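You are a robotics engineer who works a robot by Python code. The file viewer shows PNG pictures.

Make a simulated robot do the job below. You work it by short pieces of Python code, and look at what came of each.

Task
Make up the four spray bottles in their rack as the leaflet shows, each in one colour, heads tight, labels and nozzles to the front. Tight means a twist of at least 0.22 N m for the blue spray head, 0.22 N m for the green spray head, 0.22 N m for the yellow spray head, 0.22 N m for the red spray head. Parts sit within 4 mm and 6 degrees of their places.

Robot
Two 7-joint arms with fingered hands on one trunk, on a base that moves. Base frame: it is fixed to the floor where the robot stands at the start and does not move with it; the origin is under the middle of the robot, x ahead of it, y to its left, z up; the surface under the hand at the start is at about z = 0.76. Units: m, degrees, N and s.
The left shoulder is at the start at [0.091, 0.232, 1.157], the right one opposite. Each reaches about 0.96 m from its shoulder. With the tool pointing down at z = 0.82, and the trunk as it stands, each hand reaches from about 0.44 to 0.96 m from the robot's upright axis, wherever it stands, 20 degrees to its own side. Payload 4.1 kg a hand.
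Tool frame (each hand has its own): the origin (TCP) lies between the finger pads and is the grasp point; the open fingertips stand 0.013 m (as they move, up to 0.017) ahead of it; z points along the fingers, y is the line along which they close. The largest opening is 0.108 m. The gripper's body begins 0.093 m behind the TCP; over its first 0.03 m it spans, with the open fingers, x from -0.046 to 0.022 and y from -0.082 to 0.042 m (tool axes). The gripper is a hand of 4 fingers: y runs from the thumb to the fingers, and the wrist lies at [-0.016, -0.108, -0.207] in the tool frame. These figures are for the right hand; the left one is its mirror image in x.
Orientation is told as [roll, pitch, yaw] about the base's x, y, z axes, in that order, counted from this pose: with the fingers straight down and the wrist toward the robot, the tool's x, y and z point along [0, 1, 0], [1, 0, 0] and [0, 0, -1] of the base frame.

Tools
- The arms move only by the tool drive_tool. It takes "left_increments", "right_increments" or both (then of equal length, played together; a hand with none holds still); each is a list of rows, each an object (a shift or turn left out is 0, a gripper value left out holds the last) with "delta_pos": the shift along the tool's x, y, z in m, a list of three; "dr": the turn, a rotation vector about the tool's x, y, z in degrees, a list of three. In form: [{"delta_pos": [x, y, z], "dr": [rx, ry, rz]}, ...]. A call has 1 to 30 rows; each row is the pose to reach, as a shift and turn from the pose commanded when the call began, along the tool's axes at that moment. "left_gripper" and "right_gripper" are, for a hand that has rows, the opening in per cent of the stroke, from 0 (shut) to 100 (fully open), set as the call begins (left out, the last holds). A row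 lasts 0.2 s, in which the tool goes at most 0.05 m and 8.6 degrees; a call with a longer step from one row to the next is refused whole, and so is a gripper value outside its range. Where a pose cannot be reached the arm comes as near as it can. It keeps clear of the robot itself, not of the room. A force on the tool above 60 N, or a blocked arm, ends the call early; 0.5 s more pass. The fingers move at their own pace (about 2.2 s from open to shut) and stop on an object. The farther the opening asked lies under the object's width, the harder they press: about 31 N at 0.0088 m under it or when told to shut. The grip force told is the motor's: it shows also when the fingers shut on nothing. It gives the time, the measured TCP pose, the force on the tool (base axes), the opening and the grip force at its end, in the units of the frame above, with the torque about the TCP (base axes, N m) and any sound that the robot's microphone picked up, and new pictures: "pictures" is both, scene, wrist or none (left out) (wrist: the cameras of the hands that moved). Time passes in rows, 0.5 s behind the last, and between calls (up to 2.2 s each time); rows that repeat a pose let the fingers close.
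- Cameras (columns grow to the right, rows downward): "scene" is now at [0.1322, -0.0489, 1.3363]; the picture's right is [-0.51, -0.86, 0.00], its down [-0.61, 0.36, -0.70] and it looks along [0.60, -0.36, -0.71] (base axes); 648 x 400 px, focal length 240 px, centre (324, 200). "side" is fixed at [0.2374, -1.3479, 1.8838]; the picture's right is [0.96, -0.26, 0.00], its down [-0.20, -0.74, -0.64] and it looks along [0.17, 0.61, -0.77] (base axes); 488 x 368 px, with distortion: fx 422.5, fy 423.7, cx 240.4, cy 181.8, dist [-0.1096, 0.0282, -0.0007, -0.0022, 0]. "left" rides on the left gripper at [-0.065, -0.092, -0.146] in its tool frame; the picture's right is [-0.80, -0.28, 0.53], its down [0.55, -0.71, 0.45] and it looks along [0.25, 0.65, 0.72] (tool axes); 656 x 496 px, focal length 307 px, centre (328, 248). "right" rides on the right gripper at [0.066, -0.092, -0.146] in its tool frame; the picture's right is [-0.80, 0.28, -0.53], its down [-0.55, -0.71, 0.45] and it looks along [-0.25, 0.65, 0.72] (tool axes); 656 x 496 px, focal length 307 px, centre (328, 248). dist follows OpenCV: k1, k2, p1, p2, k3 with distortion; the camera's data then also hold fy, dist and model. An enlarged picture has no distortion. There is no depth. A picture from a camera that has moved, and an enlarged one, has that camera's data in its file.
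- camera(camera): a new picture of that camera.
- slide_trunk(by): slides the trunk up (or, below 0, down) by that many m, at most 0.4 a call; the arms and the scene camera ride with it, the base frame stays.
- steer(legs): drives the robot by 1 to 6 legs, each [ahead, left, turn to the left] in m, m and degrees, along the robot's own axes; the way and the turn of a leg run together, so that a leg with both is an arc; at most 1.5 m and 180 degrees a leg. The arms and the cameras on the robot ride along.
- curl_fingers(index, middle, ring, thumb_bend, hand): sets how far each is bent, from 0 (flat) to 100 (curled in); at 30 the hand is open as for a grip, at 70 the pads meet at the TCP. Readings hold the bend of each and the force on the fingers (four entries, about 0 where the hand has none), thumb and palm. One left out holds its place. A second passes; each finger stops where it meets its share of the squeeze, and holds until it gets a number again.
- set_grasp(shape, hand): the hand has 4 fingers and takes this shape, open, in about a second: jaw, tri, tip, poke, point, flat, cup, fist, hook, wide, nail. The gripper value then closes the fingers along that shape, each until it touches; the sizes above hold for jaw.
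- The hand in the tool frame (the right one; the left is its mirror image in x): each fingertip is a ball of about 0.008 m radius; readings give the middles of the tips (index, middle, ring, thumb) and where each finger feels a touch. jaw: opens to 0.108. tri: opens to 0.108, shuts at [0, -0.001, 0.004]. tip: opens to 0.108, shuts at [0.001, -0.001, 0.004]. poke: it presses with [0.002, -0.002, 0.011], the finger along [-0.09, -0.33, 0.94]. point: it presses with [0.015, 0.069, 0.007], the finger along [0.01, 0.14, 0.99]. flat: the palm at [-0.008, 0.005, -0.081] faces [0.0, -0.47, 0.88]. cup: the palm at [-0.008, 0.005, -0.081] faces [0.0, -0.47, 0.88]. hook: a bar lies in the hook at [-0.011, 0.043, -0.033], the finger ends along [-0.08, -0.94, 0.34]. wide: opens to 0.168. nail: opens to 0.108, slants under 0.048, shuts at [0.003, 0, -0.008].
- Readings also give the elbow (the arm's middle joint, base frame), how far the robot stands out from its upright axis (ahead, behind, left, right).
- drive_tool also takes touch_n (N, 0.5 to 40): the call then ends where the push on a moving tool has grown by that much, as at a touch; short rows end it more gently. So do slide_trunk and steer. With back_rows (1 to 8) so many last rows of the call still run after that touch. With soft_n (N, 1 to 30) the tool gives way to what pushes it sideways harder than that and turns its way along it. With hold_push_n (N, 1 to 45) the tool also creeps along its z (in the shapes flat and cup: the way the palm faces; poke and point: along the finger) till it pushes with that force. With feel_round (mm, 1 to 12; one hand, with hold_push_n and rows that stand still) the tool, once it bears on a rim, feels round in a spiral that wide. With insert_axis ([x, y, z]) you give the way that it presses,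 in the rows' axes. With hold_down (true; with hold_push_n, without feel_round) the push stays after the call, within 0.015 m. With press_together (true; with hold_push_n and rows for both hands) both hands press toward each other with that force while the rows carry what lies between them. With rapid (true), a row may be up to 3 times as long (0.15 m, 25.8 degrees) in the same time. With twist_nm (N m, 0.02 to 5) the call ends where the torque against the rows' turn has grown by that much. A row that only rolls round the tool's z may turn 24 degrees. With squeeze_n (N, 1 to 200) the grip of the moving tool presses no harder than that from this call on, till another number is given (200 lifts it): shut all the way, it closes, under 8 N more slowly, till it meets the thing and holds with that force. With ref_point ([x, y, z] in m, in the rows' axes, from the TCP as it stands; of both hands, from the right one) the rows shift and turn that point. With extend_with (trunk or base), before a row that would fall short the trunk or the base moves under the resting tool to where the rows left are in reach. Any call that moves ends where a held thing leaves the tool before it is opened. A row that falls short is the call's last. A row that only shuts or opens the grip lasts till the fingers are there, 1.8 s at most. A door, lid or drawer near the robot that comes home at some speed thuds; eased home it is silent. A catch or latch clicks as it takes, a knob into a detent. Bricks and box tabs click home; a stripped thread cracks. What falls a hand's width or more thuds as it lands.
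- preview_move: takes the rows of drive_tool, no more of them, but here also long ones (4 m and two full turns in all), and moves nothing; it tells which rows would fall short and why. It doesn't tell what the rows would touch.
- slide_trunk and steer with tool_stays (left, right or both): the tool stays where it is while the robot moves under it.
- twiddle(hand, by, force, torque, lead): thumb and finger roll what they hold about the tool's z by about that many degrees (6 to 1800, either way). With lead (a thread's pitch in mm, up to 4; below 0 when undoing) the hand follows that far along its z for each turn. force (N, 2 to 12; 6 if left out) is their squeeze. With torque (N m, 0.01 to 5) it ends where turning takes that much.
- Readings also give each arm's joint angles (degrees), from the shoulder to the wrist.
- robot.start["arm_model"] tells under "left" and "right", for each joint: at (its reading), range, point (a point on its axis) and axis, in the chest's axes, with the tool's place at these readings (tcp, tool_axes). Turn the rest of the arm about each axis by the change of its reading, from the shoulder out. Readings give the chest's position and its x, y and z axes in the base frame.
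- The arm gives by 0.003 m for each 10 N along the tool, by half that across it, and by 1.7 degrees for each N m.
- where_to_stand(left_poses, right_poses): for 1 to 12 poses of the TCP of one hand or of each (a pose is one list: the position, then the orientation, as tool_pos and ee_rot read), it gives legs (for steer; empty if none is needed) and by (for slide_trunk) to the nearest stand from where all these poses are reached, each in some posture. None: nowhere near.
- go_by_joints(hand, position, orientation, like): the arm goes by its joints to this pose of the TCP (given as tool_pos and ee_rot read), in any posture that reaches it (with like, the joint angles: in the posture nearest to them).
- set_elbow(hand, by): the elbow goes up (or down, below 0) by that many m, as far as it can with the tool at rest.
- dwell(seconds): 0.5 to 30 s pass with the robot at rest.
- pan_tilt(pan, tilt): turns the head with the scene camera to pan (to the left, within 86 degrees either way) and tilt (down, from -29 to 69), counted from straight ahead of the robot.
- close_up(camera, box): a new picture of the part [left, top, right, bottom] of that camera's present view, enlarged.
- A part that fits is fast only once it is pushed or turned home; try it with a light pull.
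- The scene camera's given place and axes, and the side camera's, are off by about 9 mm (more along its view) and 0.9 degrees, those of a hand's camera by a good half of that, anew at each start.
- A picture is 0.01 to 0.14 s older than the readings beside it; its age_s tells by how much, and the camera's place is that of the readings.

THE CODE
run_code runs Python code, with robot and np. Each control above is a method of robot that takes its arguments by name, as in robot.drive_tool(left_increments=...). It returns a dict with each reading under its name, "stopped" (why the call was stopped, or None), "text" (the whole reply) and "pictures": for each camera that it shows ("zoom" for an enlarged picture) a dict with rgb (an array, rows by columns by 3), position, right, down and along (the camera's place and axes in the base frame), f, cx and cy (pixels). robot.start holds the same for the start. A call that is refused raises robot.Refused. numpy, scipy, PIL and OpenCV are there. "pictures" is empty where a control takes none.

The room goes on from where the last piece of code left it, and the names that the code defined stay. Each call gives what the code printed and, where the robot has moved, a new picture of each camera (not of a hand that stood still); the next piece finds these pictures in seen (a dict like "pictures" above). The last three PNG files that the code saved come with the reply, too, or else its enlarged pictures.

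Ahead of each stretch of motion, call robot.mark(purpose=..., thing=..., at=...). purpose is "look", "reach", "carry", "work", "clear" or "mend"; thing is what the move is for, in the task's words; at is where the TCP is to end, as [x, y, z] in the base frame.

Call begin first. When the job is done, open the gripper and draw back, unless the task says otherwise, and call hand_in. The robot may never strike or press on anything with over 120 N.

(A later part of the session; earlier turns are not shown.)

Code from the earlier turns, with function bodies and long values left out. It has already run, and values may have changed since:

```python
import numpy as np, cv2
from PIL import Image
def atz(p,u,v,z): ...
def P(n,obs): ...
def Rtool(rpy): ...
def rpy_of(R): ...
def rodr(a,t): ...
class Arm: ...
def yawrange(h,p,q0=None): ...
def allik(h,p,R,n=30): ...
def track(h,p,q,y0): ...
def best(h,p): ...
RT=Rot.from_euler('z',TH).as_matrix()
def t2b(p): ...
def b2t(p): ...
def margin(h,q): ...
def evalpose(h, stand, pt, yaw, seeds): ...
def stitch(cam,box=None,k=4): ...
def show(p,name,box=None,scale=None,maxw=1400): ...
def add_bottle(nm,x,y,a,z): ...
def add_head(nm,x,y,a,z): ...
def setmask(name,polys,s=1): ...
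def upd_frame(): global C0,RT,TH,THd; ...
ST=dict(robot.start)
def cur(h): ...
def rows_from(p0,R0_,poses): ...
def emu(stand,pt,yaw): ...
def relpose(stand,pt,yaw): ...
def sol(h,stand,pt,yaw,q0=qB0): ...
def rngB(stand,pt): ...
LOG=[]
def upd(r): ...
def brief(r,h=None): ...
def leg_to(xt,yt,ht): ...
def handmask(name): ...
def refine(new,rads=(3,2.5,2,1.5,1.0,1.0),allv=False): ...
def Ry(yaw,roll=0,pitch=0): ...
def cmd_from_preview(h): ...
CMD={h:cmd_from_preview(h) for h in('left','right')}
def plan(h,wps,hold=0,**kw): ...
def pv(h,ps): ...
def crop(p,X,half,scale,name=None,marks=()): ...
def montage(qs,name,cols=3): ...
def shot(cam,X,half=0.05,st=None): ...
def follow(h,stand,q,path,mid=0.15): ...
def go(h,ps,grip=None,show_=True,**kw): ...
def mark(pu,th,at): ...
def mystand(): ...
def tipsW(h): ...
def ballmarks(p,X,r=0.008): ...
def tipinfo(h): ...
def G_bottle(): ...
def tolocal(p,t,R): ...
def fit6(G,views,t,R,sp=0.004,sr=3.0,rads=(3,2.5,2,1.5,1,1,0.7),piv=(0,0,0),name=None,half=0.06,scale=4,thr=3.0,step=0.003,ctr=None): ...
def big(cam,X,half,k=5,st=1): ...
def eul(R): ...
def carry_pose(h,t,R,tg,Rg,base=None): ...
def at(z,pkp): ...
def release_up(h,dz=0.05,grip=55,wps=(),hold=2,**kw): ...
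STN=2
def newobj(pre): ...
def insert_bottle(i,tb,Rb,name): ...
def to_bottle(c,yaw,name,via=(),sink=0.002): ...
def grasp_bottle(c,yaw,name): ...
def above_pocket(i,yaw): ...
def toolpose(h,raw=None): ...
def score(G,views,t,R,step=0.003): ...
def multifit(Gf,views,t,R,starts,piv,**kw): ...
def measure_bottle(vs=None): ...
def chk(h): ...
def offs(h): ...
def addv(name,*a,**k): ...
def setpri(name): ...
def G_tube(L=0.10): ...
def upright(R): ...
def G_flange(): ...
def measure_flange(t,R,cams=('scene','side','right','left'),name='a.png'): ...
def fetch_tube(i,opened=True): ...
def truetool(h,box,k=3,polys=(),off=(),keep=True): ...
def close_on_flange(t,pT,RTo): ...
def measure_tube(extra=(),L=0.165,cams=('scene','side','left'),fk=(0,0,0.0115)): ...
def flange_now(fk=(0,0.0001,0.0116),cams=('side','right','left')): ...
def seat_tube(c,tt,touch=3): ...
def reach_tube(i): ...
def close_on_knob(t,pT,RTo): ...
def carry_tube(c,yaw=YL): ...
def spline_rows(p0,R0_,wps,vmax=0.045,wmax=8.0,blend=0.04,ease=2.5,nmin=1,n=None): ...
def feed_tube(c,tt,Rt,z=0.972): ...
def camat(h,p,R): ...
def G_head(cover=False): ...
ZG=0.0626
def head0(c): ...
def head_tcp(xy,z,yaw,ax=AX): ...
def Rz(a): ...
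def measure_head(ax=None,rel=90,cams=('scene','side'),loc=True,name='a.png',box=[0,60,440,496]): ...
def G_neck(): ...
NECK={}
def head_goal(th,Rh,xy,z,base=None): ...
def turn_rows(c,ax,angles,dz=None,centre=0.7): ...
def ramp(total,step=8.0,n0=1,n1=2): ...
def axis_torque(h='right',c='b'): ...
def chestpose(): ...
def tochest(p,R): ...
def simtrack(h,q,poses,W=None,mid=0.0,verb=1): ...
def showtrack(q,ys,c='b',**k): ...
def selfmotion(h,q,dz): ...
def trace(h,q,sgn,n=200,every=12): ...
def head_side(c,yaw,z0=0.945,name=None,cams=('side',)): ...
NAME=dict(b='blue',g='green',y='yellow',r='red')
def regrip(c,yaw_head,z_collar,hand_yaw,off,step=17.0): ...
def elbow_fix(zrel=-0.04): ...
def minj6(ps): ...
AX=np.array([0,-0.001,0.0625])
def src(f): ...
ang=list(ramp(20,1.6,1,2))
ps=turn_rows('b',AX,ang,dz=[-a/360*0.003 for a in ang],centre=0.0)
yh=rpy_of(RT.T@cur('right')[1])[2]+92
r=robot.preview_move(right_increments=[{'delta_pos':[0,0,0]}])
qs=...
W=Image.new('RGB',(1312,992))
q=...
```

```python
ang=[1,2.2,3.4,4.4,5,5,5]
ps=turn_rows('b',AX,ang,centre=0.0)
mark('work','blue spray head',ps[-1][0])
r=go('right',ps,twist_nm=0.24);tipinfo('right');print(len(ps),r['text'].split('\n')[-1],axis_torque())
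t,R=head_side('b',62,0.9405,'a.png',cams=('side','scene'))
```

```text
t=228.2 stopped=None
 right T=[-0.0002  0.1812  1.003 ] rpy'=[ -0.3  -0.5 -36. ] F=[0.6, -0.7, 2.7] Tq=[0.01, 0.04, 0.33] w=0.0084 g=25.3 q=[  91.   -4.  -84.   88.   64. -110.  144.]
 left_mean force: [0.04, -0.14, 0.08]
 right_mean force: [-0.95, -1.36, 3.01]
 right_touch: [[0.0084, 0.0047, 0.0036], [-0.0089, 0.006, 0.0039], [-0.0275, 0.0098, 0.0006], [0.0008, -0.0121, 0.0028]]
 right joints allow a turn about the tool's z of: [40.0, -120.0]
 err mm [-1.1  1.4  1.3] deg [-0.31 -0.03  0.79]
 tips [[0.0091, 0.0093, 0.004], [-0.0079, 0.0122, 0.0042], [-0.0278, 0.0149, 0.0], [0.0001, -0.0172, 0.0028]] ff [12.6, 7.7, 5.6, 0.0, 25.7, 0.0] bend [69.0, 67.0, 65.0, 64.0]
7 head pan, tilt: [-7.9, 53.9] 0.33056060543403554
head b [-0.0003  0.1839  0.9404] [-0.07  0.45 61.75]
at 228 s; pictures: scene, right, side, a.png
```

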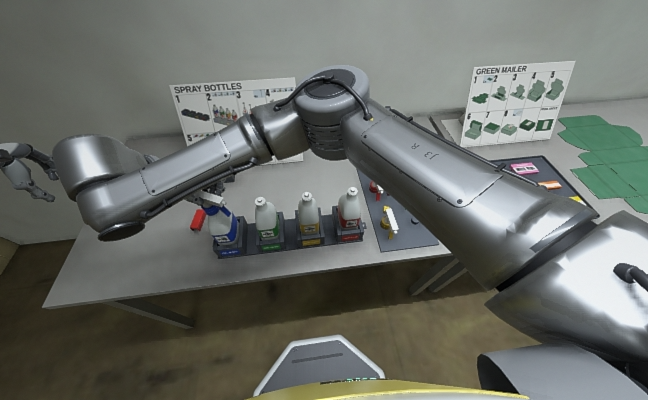

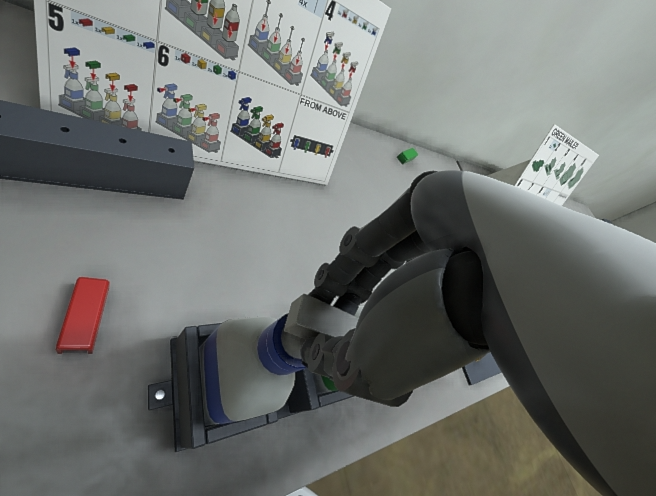

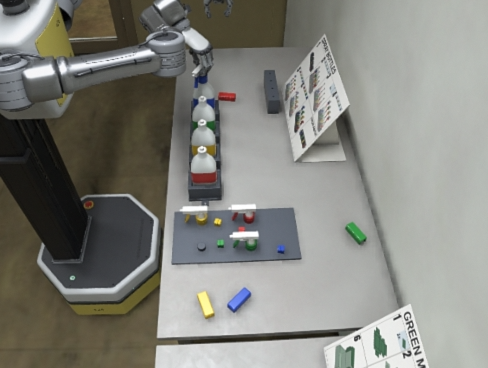

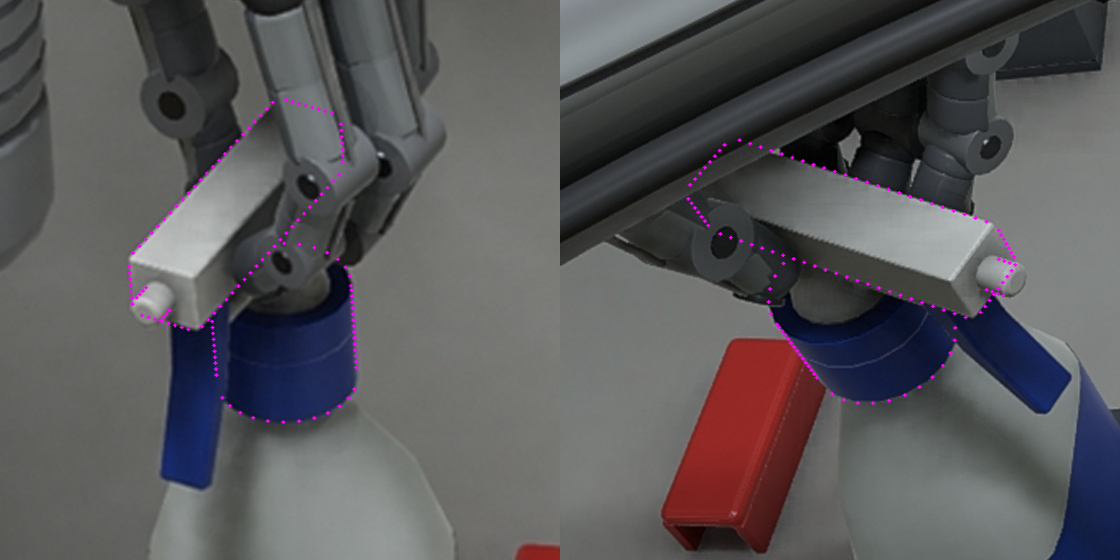

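```python
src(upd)
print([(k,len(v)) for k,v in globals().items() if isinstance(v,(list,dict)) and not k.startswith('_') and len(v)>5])
print(ST['right_elbow'],ST['chest position'])
o=showtrack(ST['right_joint angles'],[-20,0,30,60,90,120,150,120,90,60,30,0,-30,0,60,90,120,150,180,150,114,90,60,30,0,-30,-66,-90])
print([ (j['range']) for j in robot.start['arm_model']['right']['joints']] if 'joints' in robot.start['arm_model']['right'] else robot.start['arm_model']['right'])
```

```text
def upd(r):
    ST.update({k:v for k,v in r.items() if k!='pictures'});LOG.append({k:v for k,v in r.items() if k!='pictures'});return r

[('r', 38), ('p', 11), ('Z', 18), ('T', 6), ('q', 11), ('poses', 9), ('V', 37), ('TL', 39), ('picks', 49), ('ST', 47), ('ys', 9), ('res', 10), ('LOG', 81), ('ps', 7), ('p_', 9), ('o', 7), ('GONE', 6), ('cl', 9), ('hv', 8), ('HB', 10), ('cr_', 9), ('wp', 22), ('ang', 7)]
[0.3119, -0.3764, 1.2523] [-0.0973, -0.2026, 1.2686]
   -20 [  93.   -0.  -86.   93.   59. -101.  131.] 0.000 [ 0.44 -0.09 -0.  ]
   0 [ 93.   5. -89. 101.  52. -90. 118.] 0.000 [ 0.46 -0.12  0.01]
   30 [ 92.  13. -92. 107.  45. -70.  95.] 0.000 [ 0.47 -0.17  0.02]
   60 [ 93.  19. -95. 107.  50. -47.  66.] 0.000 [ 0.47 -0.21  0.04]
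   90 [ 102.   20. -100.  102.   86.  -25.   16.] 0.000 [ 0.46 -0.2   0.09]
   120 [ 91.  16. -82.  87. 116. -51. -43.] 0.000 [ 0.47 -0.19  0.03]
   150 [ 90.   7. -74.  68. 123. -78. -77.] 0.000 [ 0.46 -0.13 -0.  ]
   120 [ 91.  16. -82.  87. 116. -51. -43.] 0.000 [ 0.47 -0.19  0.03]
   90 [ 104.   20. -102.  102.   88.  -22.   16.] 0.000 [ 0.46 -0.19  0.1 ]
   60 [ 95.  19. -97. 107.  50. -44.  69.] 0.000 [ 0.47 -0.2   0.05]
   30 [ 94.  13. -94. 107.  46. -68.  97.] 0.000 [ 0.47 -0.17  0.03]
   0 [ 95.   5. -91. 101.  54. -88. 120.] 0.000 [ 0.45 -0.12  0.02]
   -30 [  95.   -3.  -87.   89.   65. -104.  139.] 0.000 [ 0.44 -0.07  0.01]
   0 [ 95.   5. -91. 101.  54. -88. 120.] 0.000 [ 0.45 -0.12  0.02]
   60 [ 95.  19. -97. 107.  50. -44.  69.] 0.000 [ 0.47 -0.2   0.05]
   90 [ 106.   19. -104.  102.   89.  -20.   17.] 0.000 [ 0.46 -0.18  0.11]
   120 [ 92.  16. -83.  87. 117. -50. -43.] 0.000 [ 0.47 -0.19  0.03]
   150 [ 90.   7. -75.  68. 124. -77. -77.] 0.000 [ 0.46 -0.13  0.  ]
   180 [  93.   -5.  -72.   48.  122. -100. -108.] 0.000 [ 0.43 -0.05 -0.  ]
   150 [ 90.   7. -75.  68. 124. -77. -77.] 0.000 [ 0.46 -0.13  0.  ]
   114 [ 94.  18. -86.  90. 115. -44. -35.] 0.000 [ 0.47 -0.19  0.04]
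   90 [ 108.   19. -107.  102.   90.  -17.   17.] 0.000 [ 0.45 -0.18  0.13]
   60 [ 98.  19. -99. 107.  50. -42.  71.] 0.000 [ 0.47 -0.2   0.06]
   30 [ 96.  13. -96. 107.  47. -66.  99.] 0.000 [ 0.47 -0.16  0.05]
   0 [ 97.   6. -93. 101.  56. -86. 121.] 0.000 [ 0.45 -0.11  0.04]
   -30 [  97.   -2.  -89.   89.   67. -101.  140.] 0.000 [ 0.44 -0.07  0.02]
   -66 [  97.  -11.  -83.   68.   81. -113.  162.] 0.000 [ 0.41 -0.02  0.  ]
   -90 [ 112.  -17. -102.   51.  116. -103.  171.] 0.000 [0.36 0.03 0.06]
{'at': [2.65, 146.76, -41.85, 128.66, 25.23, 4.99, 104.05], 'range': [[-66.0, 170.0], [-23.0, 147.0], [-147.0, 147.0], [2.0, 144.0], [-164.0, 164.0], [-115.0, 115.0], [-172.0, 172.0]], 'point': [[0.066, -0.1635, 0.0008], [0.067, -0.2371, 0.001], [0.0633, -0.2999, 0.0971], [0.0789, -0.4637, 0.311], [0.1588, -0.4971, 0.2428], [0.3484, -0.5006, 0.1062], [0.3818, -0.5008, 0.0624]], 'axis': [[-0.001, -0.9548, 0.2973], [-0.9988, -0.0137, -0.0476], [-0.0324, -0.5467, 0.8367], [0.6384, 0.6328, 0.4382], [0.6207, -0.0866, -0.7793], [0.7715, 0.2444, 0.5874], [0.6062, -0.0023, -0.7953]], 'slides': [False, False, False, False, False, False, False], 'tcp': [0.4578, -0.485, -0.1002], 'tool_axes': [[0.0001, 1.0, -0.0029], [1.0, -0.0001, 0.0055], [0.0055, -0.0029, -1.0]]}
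at 228 s; pictures: none, as the robot has not moved
```

```python
for L in LOG[-26:]:
    try:
        p_=b2t(L['right_tool_pos']);y=rpy_of(RT.T@Rtool(L['right_ee_rot']))
        extra=[l for l in L['text'].split('\n') if not any(l.startswith(k) for k in('t:','left','right','trunk','robot','stands','chest','head'))]
        print(L['t'],p_,y.round(1),L['right_wrist_force'],L['right_torque'],L['right_width'],np.round(L['right_joint angles']).astype(int),extra)
    except Exception as e:print(e)
```

```text
152.3 [-0.0222 -0.4105  0.8269] [ 0.  -0.1 89.9] [-0.2, 0.7, -0.1] [0.01, -0.03, 0.02] 0.011 [ 64  77 -97 102 134 -38 -87] []
157.8 [0.0014 0.1706 1.0337] [  0.    0.  179.8] [-0.3, -0.8, 0.1] [-0.01, -0.02, -0.02] 0.0109 [  98   -3  -76   50  129  -99 -107] []
159.1 [-0.0022  0.1665  1.0249] [  1.3  -0.9 179.7] [-0.4, 0.0, 0.4] [0.04, 0.02, 0.02] 0.0109 [  98   -4  -77   48  130  -99 -107] []
161.3 [-0.0014  0.1704  1.0082] [  1.2  -0.8 179.7] [-0.7, 0.7, 1.8] [0.05, -0.05, 0.04] 0.0109 [  96   -6  -77   46  128  -99 -108] ["stopped in row 9 (right hand): the force on the tool changed by as much as was asked; the commanded pose now lies on the row's line, as far along as the tool got"]
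164.0 [-0.0122  0.1781  1.0085] [  1.5  -0.6 108. ] [-1.5, -0.3, 3.9] [-0.02, -0.05, 0.05] 0.0115 [100  18 -93  92 120 -35 -30] []
166.7 [-0.0111  0.1825  1.0076] [ 1.4 -0.8 77.2] [1.4, -0.3, 2.8] [-0.04, -0.03, 0.05] 0.0115 [ 130    6 -124  101  147    5   -8] []
168.0 [-0.0115  0.179   1.007 ] [ 1.2 -0.7 99.9] [-0.7, -0.1, 2.6] [-0.05, 0.0, -0.04] 0.0116 [ 110   16 -105   95  128  -21  -25] []
169.7 [-0.0117  0.1787  1.0069] [ 1.3 -0.7 99.9] [0.7, 0.1, 4.2] [0.02, -0.02, -0.02] 0.0116 [ 72  14 -64  98  80 -63  -9] []
173.0 [-0.001   0.1904  1.0074] [ 1.3 -0.4  0.1] [0.6, -0.9, 3.3] [-0.01, 0.0, -0.01] 0.0121 [  65   -5  -67   97   22 -110   92] []
179.0 [-0.0005  0.1792  1.0068] [  0.2  -0.1 178. ] [-0.3, -0.1, -0.2] [0.04, 0.0, -0.01] 0.045 [  95   -6  -75   46  125  -98 -107] []
180.7 [-0.0012  0.1804  1.007 ] [  0.2   0.  178. ] [0.0, 0.0, -0.2] [0.02, 0.0, -0.01] 0.0149 [  95   -7  -74   46  125  -98 -107] []
182.8 [-0.0022  0.1787  1.0052] [  0.1   0.2 128. ] [0.3, 0.3, 3.0] [-0.01, -0.01, 0.01] 0.0116 [ 92  13 -80  80 121 -58 -54] []
183.7 [-0.0019  0.1799  1.0055] [  0.1  -0.1 128.1] [-0.6, 0.5, 4.5] [0.0, 0.0, 0.03] 0.0112 [ 84  11 -70  81 109 -66 -50] []
188.6 [-0.0004  0.1794  1.0039] [ -0.   -0.1 -30.1] [0.1, -1.1, 1.9] [0.02, 0.04, 0.07] 0.0118 [  81   -5  -77   90   49 -117  132] []
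194.8 [-0.0066  0.1698  1.0061] [  0.   -0.1 150.5] [0.6, 0.1, 0.0] [0.02, 0.0, 0.02] 0.0395 [ 90   7 -73  70 122 -78 -76] []
195.7 [-0.0067  0.1699  1.0059] [  0.   -0.1 150.5] [0.3, 0.2, 0.1] [0.02, 0.0, 0.01] 0.0395 [ 82   5 -62  71 110 -86 -72] []
198.6 [-0.0066  0.1698  1.0062] [  0.   -0.1 150.6] [-1.0, 0.6, -0.6] [-0.01, 0.02, 0.03] 0.0101 [ 82   5 -62  71 110 -86 -72] []
202.5 [-0.0133  0.1802  1.0058] [-0.2  0.1 89.4] [0.3, 1.3, 4.7] [0.0, 0.03, 0.03] 0.0102 [ 75  16 -71 102  70 -58   9] []
207.6 [0.0063 0.1912 1.0043] [  0.1  -0.2 -29.6] [0.9, -1.1, -0.1] [0.0, -0.03, 0.03] 0.0098 [  80   -7  -75   86   45 -117  128] []
213.3 [-0.0001  0.1809  1.004 ] [  0.2  -0.1 148.7] [-1.0, 0.1, 0.7] [0.0, -0.02, 0.04] 0.0392 [ 89   5 -72  66 121 -78 -75] []
214.0 [0.0003 0.18   1.0035] [  0.1  -0.2 148.7] [0.2, 0.8, -0.2] [0.01, 0.0, -0.04] 0.0392 [ 84   3 -64  67 112 -84 -72] []
216.9 [-0.0002  0.1804  1.0036] [  0.2  -0.1 148.7] [0.0, 0.7, 0.8] [-0.02, -0.01, -0.03] 0.0091 [ 84   3 -64  67 112 -84 -72] []
222.2 [-0.0001  0.1813  1.0031] [  0.1   0.  -24.9] [0.4, -0.1, 0.2] [0.0, 0.02, 0.14] 0.0098 [  80   -4  -77   92   46 -115  127] ['stopped in row 24 (right hand): the torque grew by the amount asked; the commanded pose is now the measured one']
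223.8 [-0.0003  0.1811  1.0032] [  0.1  -0.2 -28.7] [-0.3, 0.3, 0.1] [0.04, -0.02, 0.1] 0.0083 [  82   -4  -78   91   50 -116  132] ['stopped in row 6 (right hand): the torque grew by the amount asked; the commanded pose is now the measured one']
225.1 [0.0004 0.1812 1.0032] [ -0.2  -0.1 -31.5] [-1.0, -0.6, 0.0] [0.07, 0.0, 0.2] 0.0083 [  86   -4  -80   90   55 -114  136] ['stopped in row 4 (right hand): the torque grew by the amount asked; the commanded pose is now the measured one']
228.2 [-0.0002  0.1812  1.003 ] [ -0.3  -0.5 -36. ] [0.6, -0.7, 2.7] [0.01, 0.04, 0.33] 0.0084 [  91   -4  -84   88   64 -110  144] []
at 228 s; pictures: none, as the robot has not moved
```

```python
def hyaw(h='right'):
    y=rpy_of(RT.T@CMD[h][1])[2];return y+360 if y<-130 else y
def roll_stroke(c,ax,angs,hold=0,pitch=0.003,grip=None,show_=True,**kw):
    """angs: clockwise degrees (negative = undo); pure rolls about the head's axis"""
    rows=[{'delta_pos':[0,0,0],'dr':[0,0,0]}]*hold+[{'delta_pos':[0,0,float(a/360*pitch)],'dr':[0,0,float(a)]} for a in angs]
    a=dict(right_increments=rows,**kw)
    if np.hypot(ax[0],ax[1])>1e-4:a['ref_point']=[float(ax[0]),float(ax[1]),0.0]
    if grip is not None:a['right_gripper']=grip
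    r=upd(robot.drive_tool(**a));CMD['right']=cmd_from_preview('right')
    if show_:brief(r,'right')
    return r
mark('mend','blue spray head',cur('right')[0])
elbow_fix(-0.075)
angs=np.r_[-3,-8,-8-ramp(150-hyaw()-8,14,1,2)];print(hyaw(),angs.round(1))
ps=turn_rows('b',AX,angs,centre=0);j=minj6(ps)
if j<-30:
    try:
        r=roll_stroke('b',AX,angs)
    except robot.Refused as e:print('refused',e)
    t,R=head_side('b',hyaw()+90,0.942,'a.png',cams=('side','scene'))
```

```text
elbow [86.1, -5.1, -79.7, 87.7, 57.2, -115.3, 140.1] [0.3041, -0.3698, 1.2177]
-36.80534764018562 [  -3.    -8.   -14.6  -27.9  -41.1  -54.4  -67.6  -80.8  -94.1 -107.3 -120.6 -133.8 -147.1 -160.3 -173.6 -182.4 -186.8]
 sim: j6 max -32 err 0.0
t=233.1 stopped=None
 right T=[-0.0011  0.1823  1.0031] rpy'=[ -0.1   0.2 150.1] F=[-0.6, 0.4, 0.7] Tq=[0.02, 0.01, -0.01] w=0.0083 g=24.9 q=[ 90.   5. -74.  66. 122. -78. -77.]
 right_touch: [[0.007, 0.0071, 0.0044], [-0.0092, 0.0058, 0.0047], [-0.0268, 0.0038, -0.0001], [-0.0012, -0.011, 0.0028]]
 right joints allow a turn about the tool's z of: [50.0, -40.0]
head b [0.001  0.1808 0.9418] [  -0.17    0.04 -125.66]
at 233 s; pictures: scene, right, side, a.png
```

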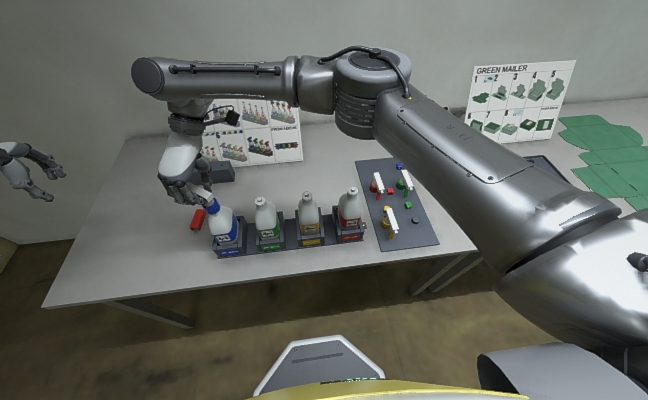

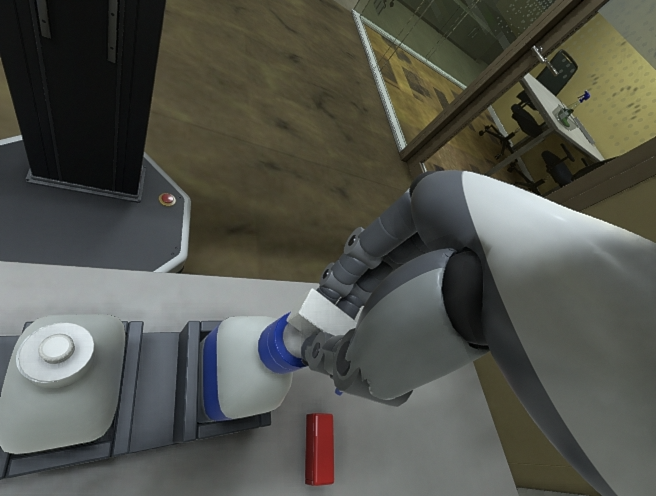

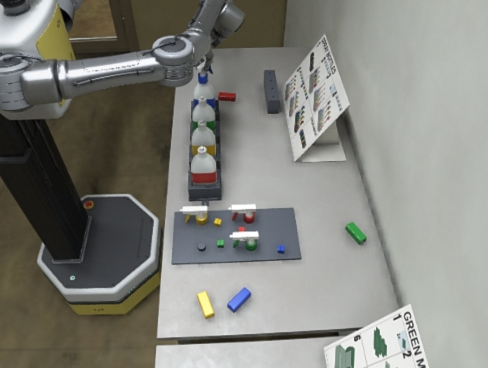

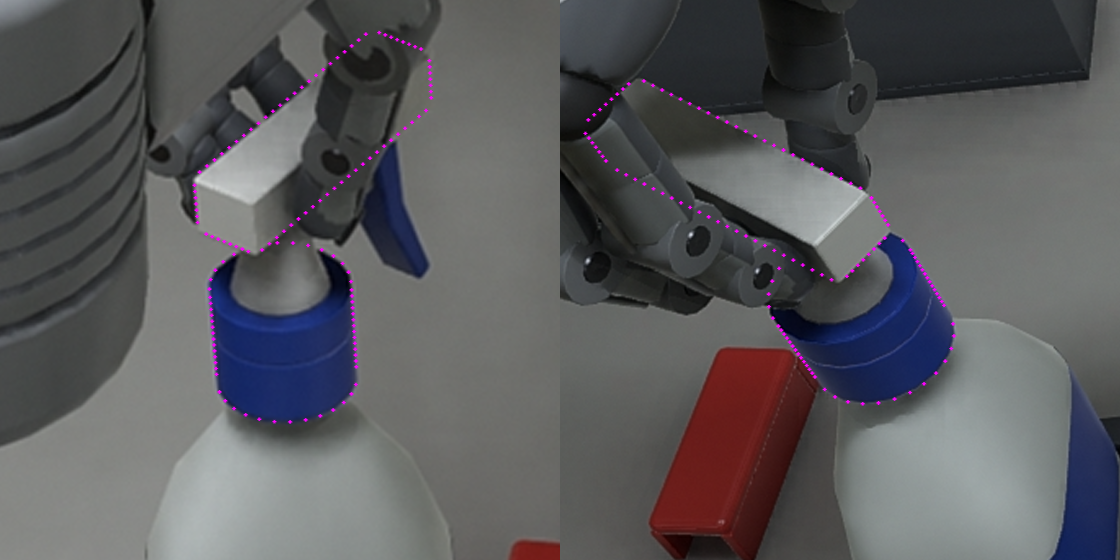

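```python
AXN=np.array([-0.012,-0.001,0.0625]);AXR=np.array([0,-0.001,0.0625])
def regrip_rows(c,yaw_head,z_collar,hand_yaw,off,step=19.0,xy=None):
    p0,R0_=CMD['right'];y0=hyaw();s=np.sign(hand_yaw-y0);xy=NECK[c] if xy is None else xy
    tgt=np.array([xy[0],xy[1],z_collar+ZG-0.0005])+Rz(yaw_head)@[-off,0,0];top=tgt+[0,0,0.028]
    ps=[CMD['right']]*2+[(p0+[0,0,0.008],R0_),((p0+top)/2+[0,0,0.008],Ry(y0+2*s)),(top,Ry(y0+8*s))]
    ps+=[(top,Ry(y0+8*s+a)) for a in ramp(hand_yaw-y0-8*s,step,1,2)]
    ps+=[(top+(tgt-top)*u,Ry(hand_yaw)) for u in(0.3,0.7,0.93,1)]
    return ps
def regrip2(c,yaw_head,z_collar,hand_yaw,off,purpose='work',xy=None,zrel=-0.07,lim=-32):
    ps=regrip_rows(c,yaw_head,z_collar,hand_yaw,off,xy=xy)
    mark(purpose,NAME[c]+' spray head',ps[-1][0])
    if minj6(ps)>lim:
        elbow_fix(zrel);ps=regrip_rows(c,yaw_head,z_collar,hand_yaw,off,xy=xy);minj6(ps)
    assert pv('right',ps);r=go('right',ps,grip=36);chk('right');print(r['right_elbow']);return r
r=regrip2('b',234.3,0.9418,-35.7,0.012,'mend')
angs=-ramp(150+35.7,14,1,2)
print(minj6(turn_rows('b',AXN,angs,centre=0)))
t,R=head_side('b',234.3,0.942,'a.png',cams=('side','scene'))
```

```text
sim: j6 max -22 err 0.0
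 elbow [79.7, 1.0, -57.4, 67.3, 104.4, -89.5, -71.3] [0.3092, -0.4237, 1.1992]
 sim: j6 max -64 err 0.0
20 rows: every row is in reach
t=239.8 stopped=None
 right T=[0.0065 0.1923 1.0045] rpy'=[ -0.4   0.1 -35.7] F=[0.4, -0.1, -0.7] Tq=[-0.02, 0.0, -0.04] w=0.0385 g=0.0 q=[  98.   -4.  -88.   86.   71. -103.  144.]
 right joints allow a turn about the tool's z of: [50.0, -120.0]
 err mm [-0.4  2.1  0.6] deg [-0.27  0.31 -0.01]
 cam-cmd [0.3 1.4 0.8] [-0.1   0.42  0.09] read-cmd [-0.4  2.1  0.6] [-0.27  0.31 -0.01]
[0.3094, -0.355, 1.2858]
 sim: j6 max -20 err 0.0
-19.909852282631004
head b [0.0001 0.1801 0.9412] [   0.08   -0.17 -125.92]
at 240 s; pictures: scene, right, side, a.png
```

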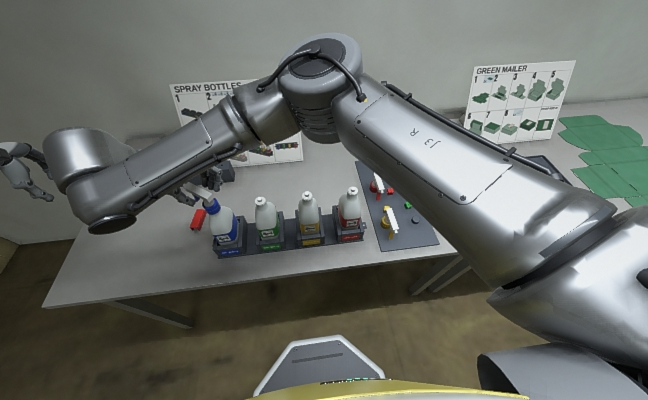

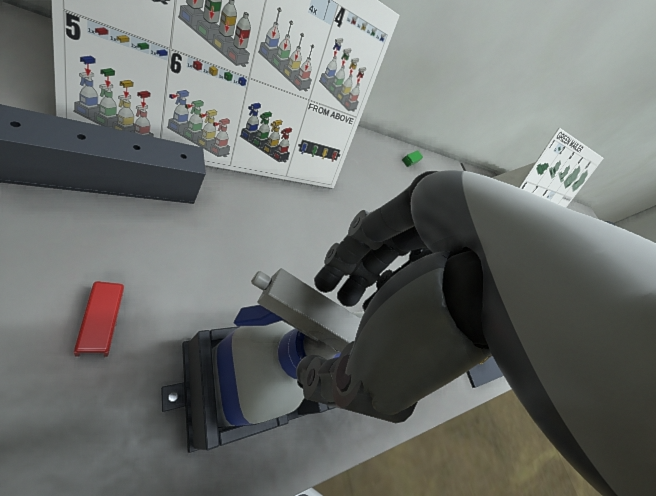

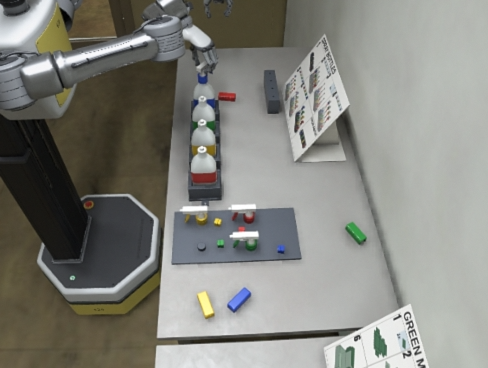

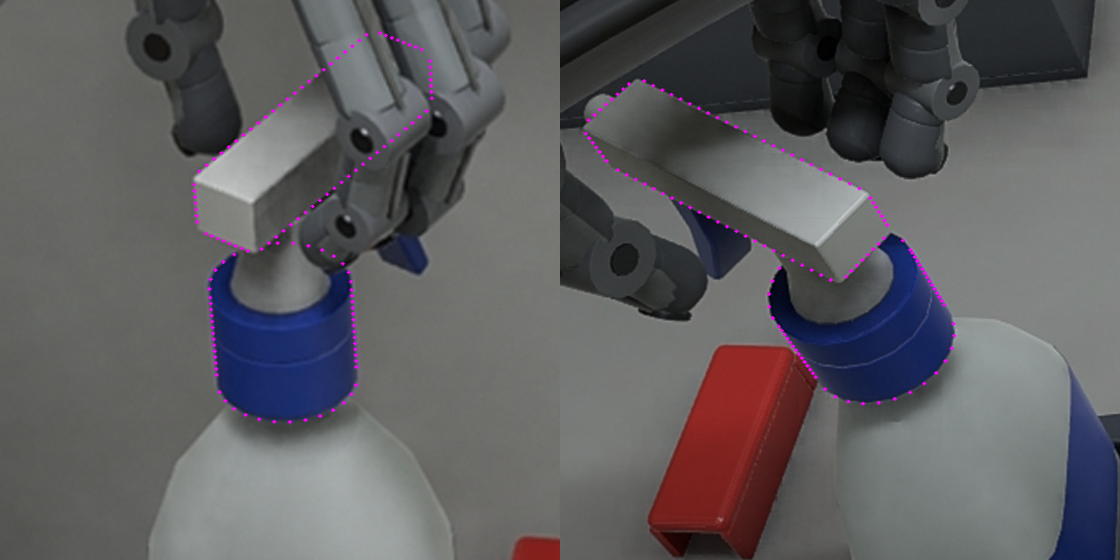

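```python
mark('mend','blue spray head',cur('right')[0])
elbow_fix(-0.075)
angs=-ramp(175-hyaw(),15,1,2);j=minj6(turn_rows('b',AXN,angs,centre=0))
if j<-28:
    try:
        r=roll_stroke('b',AXN,angs,hold=2,grip=0,squeeze_n=16);tipinfo('right')
        t,R=head_side('b',hyaw()-93,0.9432,'a.png',cams=('side','scene'))
    except robot.Refused as e:print('refused',e)
```

```text
elbow [86.1, -6.7, -78.1, 84.0, 55.9, -115.0, 137.0] [0.3003, -0.361, 1.2148]
 sim: j6 max -35 err 0.0
refused row 4 steps farther than a row can; nothing moved
at 241 s; pictures: scene, side
```

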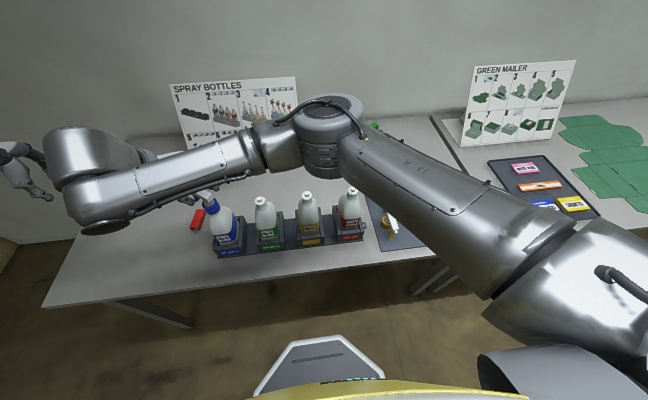

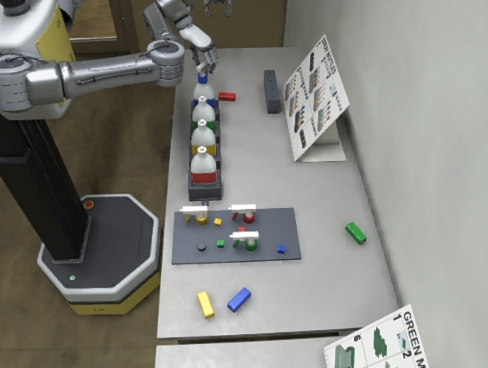

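```python
angs=-ramp(175-hyaw(),8.4,1,1);print(len(angs),np.diff(angs).min())
r=roll_stroke('b',AXN,angs,hold=2,grip=0,squeeze_n=16);tipinfo('right')
t,R=head_side('b',hyaw()-93,0.9432,'a.png',cams=('side','scene'))
```

```text
27 -8.103831990351836
t=247.8 stopped=None
 right T=[-0.0032  0.1703  1.0074] rpy'=[ -0.1  -0.2 175.1] F=[0.4, -1.3, 2.6] Tq=[-0.08, 0.01, -0.04] w=0.0122 g=15.8 q=[  94.   -2.  -74.   53.  125.  -95. -102.]
 right_touch: [[0.0091, 0.0081, 0.004], [-0.0088, 0.0068, 0.0042], [-0.0268, 0.006, -0.0008], [-0.0011, -0.0093, 0.0029]]
 right joints allow a turn about the tool's z of: [90.0, -40.0]
 tips [[0.0091, 0.0129, 0.0045], [-0.009, 0.0127, 0.0044], [-0.0284, 0.0111, -0.0003], [0.0002, -0.0156, 0.0029]] ff [9.8, 3.6, 2.6, 0.1, 16.6, 0.1] bend [66.0, 66.0, 68.0, 65.0]
head b [0.0001 0.1843 0.9441] [-0.21  0.55 80.94]
at 248 s; pictures: scene, right, side, a.png
```

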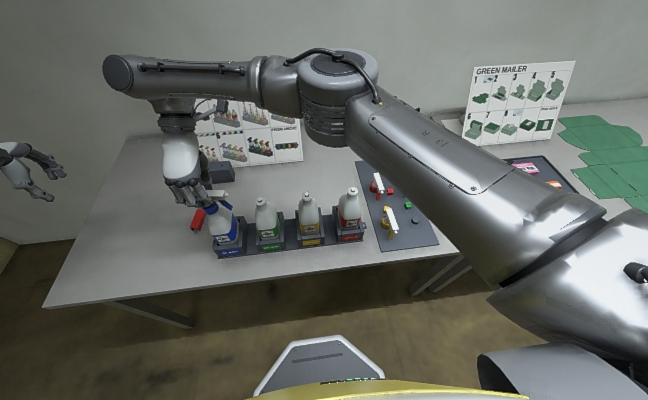

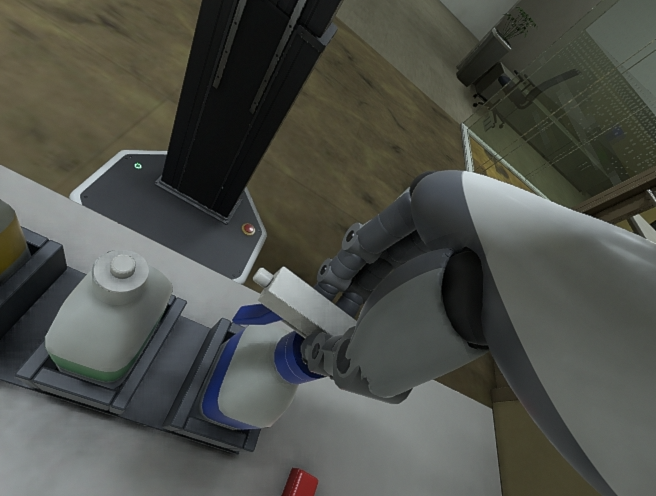

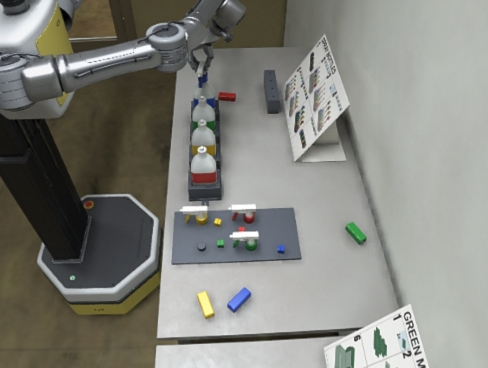

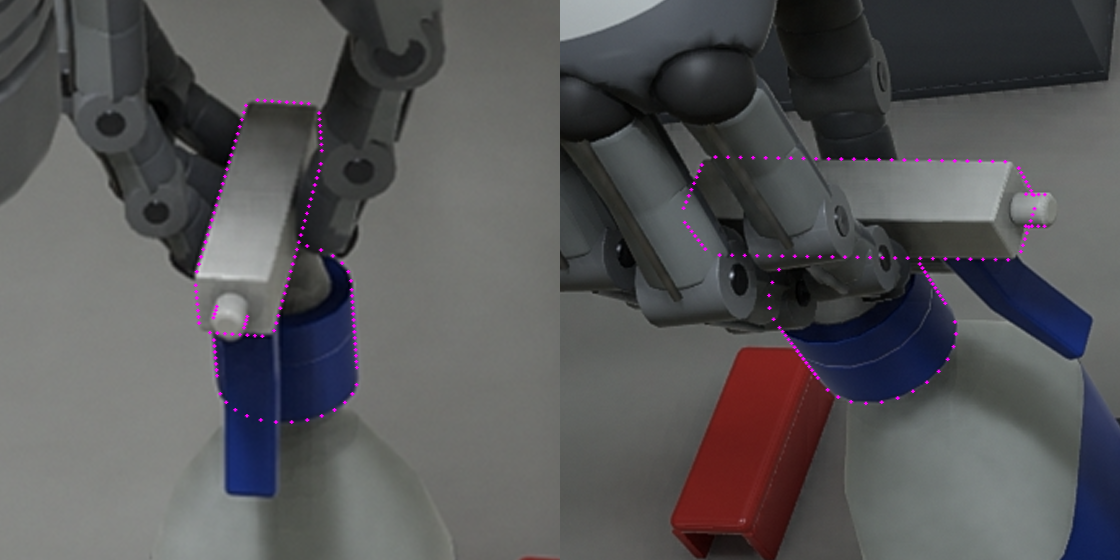

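```python
r=regrip2('b',81,0.9438,-9,0.0,'mend')
angs=-ramp(175-hyaw(),15,1,2);j=minj6(turn_rows('b',AXR,angs,centre=0))
if j>-30:
    elbow_fix(-0.075);j=minj6(turn_rows('b',AXR,angs,centre=0))
t,R=head_side('b',81,0.9438,'b.png',cams=('side','scene'))
if j<-28:
    r=roll_stroke('b',AXR,angs,hold=2,grip=0,squeeze_n=16);tipinfo('right')
    t,R=head_side('b',hyaw()+87,0.9452,'a.png',cams=('side','scene'))
```

```text
sim: j6 max 14 err 0.0554
 elbow [81.3, -6.9, -50.9, 55.9, 100.4, -108.8, -94.5] [0.2998, -0.3716, 1.1982]
 sim: j6 max -77 err 0.0
20 rows: every row is in reach
t=254.6 stopped=None
 right T=[-0.0004  0.1798  1.0062] rpy'=[ 0.1  0.  -8.9] F=[0.2, 0.7, -0.5] Tq=[-0.01, 0.0, 0.0] w=0.0369 g=0.0 q=[ 91.   4. -87. 100.  54. -98. 124.]
 right joints allow a turn about the tool's z of: [70.0, -90.0]
 err mm [-0.2 -0.7  0.3] deg [ 0.1  -0.02  0.09]
 cam-cmd [-0.4  0.3 -0.1] [0.07 0.18 0.06] read-cmd [-0.2 -0.7  0.3] [ 0.1  -0.02  0.09]
[0.3176, -0.4228, 1.2605]
 sim: j6 max -28 err 0.0
 elbow [81.4, 1.3, -79.2, 98.8, 44.1, -106.5, 116.5] [0.309, -0.4216, 1.1965]
 sim: j6 max -42 err 0.0
head b [0.0006 0.1791 0.9442] [ 0.29 -0.27 80.12]
t=260.0 stopped=None
 right T=[-0.0018  0.1815  1.0081] rpy'=[ -0.2  -0.1 174.9] F=[-1.1, -0.8, 3.8] Tq=[-0.06, 0.02, -0.05] w=0.012 g=16.2 q=[  95.   -5.  -74.   49.  125.  -96. -103.]
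 right_touch: [[0.009, 0.0074, 0.0046], [-0.0091, 0.0067, 0.0046], [-0.0266, 0.0063, -0.0002], [-0.0003, -0.0111, 0.0029]]
 right joints allow a turn about the tool's z of: [90.0, -20.0]
 tips [[0.008, 0.0127, 0.0051], [-0.0102, 0.0132, 0.0036], [-0.0264, 0.0107, 0.0001], [-0.0001, -0.0166, 0.0033]] ff [11.5, 2.0, 2.5, 0.1, 15.8, 0.1] bend [66.0, 67.0, 68.0, 64.0]
head b [0.0007 0.1826 0.9453] [ -0.    -0.33 -98.94]
at 260 s; pictures: scene, right, side, b.png, a.png
```

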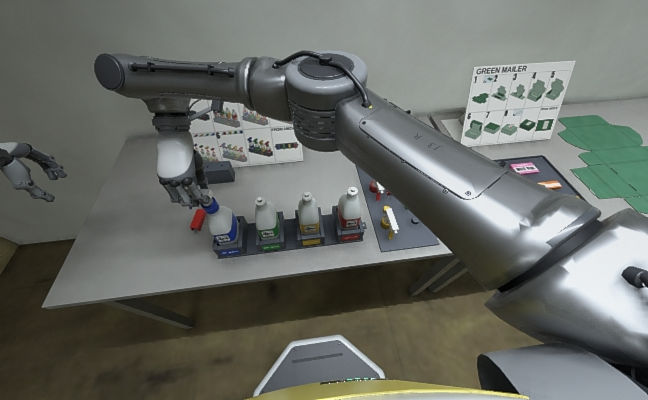

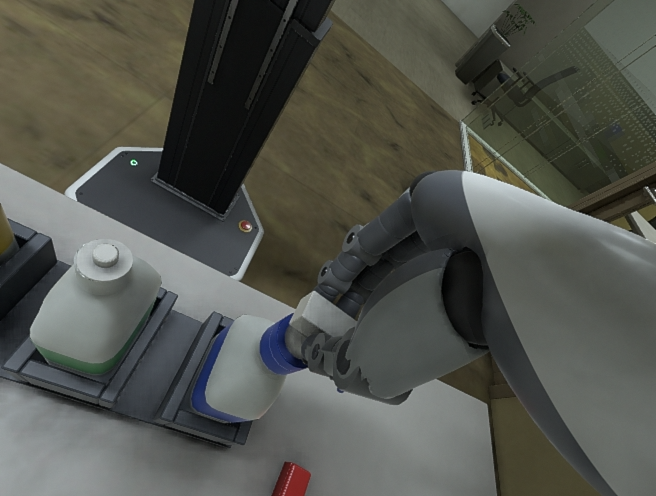

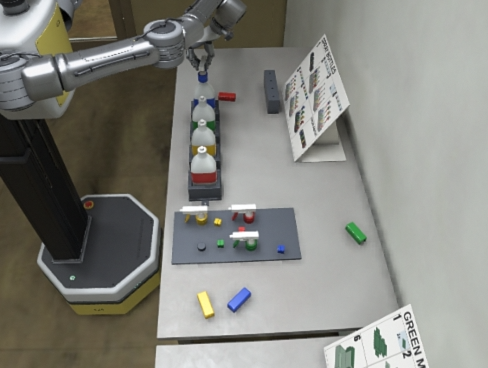

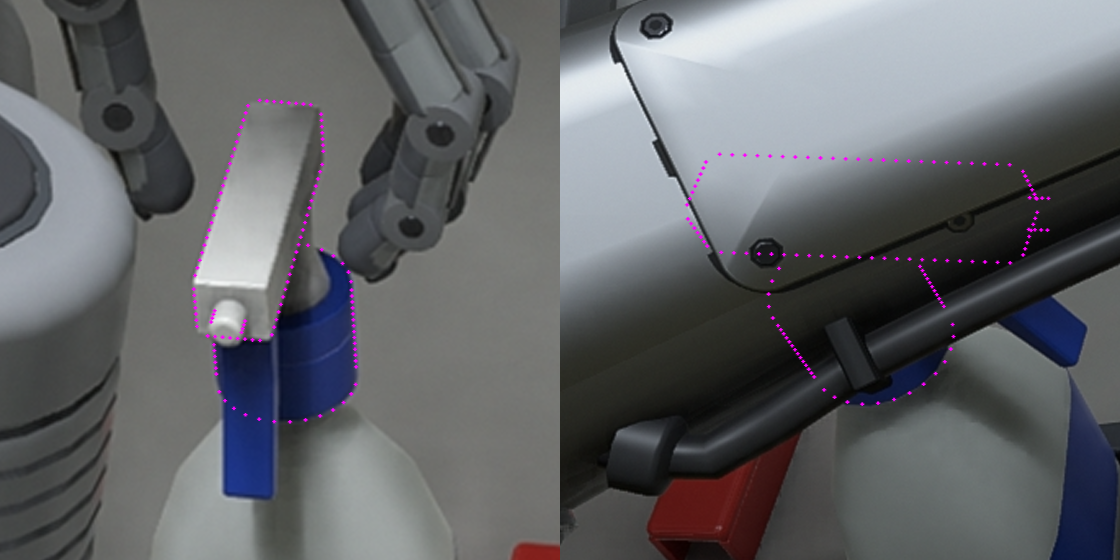

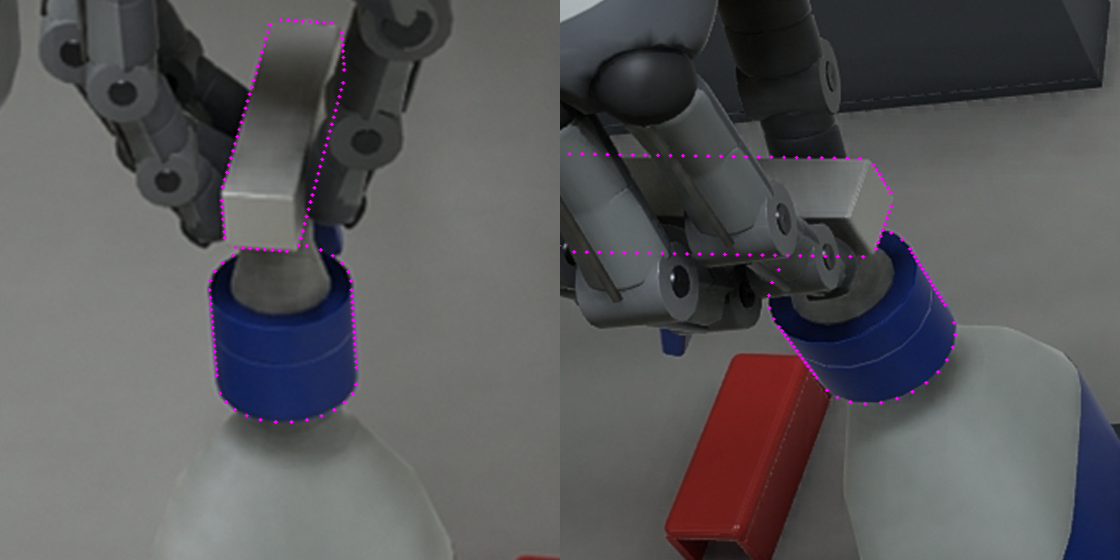

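```python
for L in LOG[:32]:
    print(L['t'],[ (h[0],L[h+'_width'],L[h+'_gripper_force'],round(L[h+'_tool_pos'][2],3),L[h+'_wrist_force'][2],L.get(h+'_mean force',[0,0,None])[2]) for h in('left','right') if L[h+'_gripper_force']>3])
r=regrip2('b',-99,0.9453,-9,0.012,'mend')
angs=-ramp(165-hyaw(),8.4,1,1);j=minj6(turn_rows('b',AXN,angs,centre=0))
```

```text
2.1 []
4.5 []
5.7 []
9.0 []
13.5 []
14.4 []
16.1 []
18.2 [('r', 0.017, 11.9, 0.943, -0.3, 0.23)]
24.1 [('r', 0.0145, 17.8, 1.023, -0.1, None)]
27.9 [('r', 0.0146, 18.3, 0.949, 1.2, None)]
31.1 []
32.8 []
36.4 []
37.9 []
40.0 []
43.1 [('r', 0.0146, 17.7, 1.021, 0.5, None)]
46.8 [('r', 0.014, 18.4, 0.953, 0.8, None)]
49.6 []
50.9 []
53.6 [('r', 0.0159, 12.6, 0.943, -0.5, 0.23)]
56.3 [('r', 0.0146, 12.1, 1.023, -1.0, None)]
60.0 [('r', 0.0147, 15.3, 0.952, 1.4, None)]
62.5 []
64.0 []
66.5 [('r', 0.0164, 17.7, 0.945, -0.3, -0.03)]
68.6 [('r', 0.0161, 17.9, 1.02, -1.1, None)]
72.4 [('r', 0.0151, 18.1, 0.953, -0.1, None)]
75.3 []
76.2 []
79.2 []
81.3 [('l', 0.0182, 6.7, 0.939, 0.4, -0.12)]
85.2 [('l', 0.0177, 7.6, 1.146, 1.4, None)]
 sim: j6 max 12 err 0.0562
 elbow [80.2, -11.1, -44.7, 51.7, 93.0, -112.0, -96.0] [0.2904, -0.349, 1.1933]
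 sim: j6 max -86 err 0.019
20 rows: every row is in reach
t=266.9 stopped=None
 right T=[0.0027 0.1931 1.0067] rpy'=[-0.1  0.1 -9. ] F=[-0.6, 0.6, -0.1] Tq=[0.01, -0.01, 0.0] w=0.0372 g=0.1 q=[ 93.   2. -88.  98.  56. -96. 124.]
 right joints allow a turn about the tool's z of: [70.0, -90.0]
 err mm [ 1.   0.8 -0.7] deg [-0.08  0.11 -0.01]
 cam-cmd [0.3 0.5 1. ] [-0.07  0.35  0.13] read-cmd [ 1.   0.8 -0.7] [-0.08  0.11 -0.01]
[0.3162, -0.4039, 1.2691]
 sim: j6 max -26 err 0.0
at 267 s; pictures: scene, right, side
```

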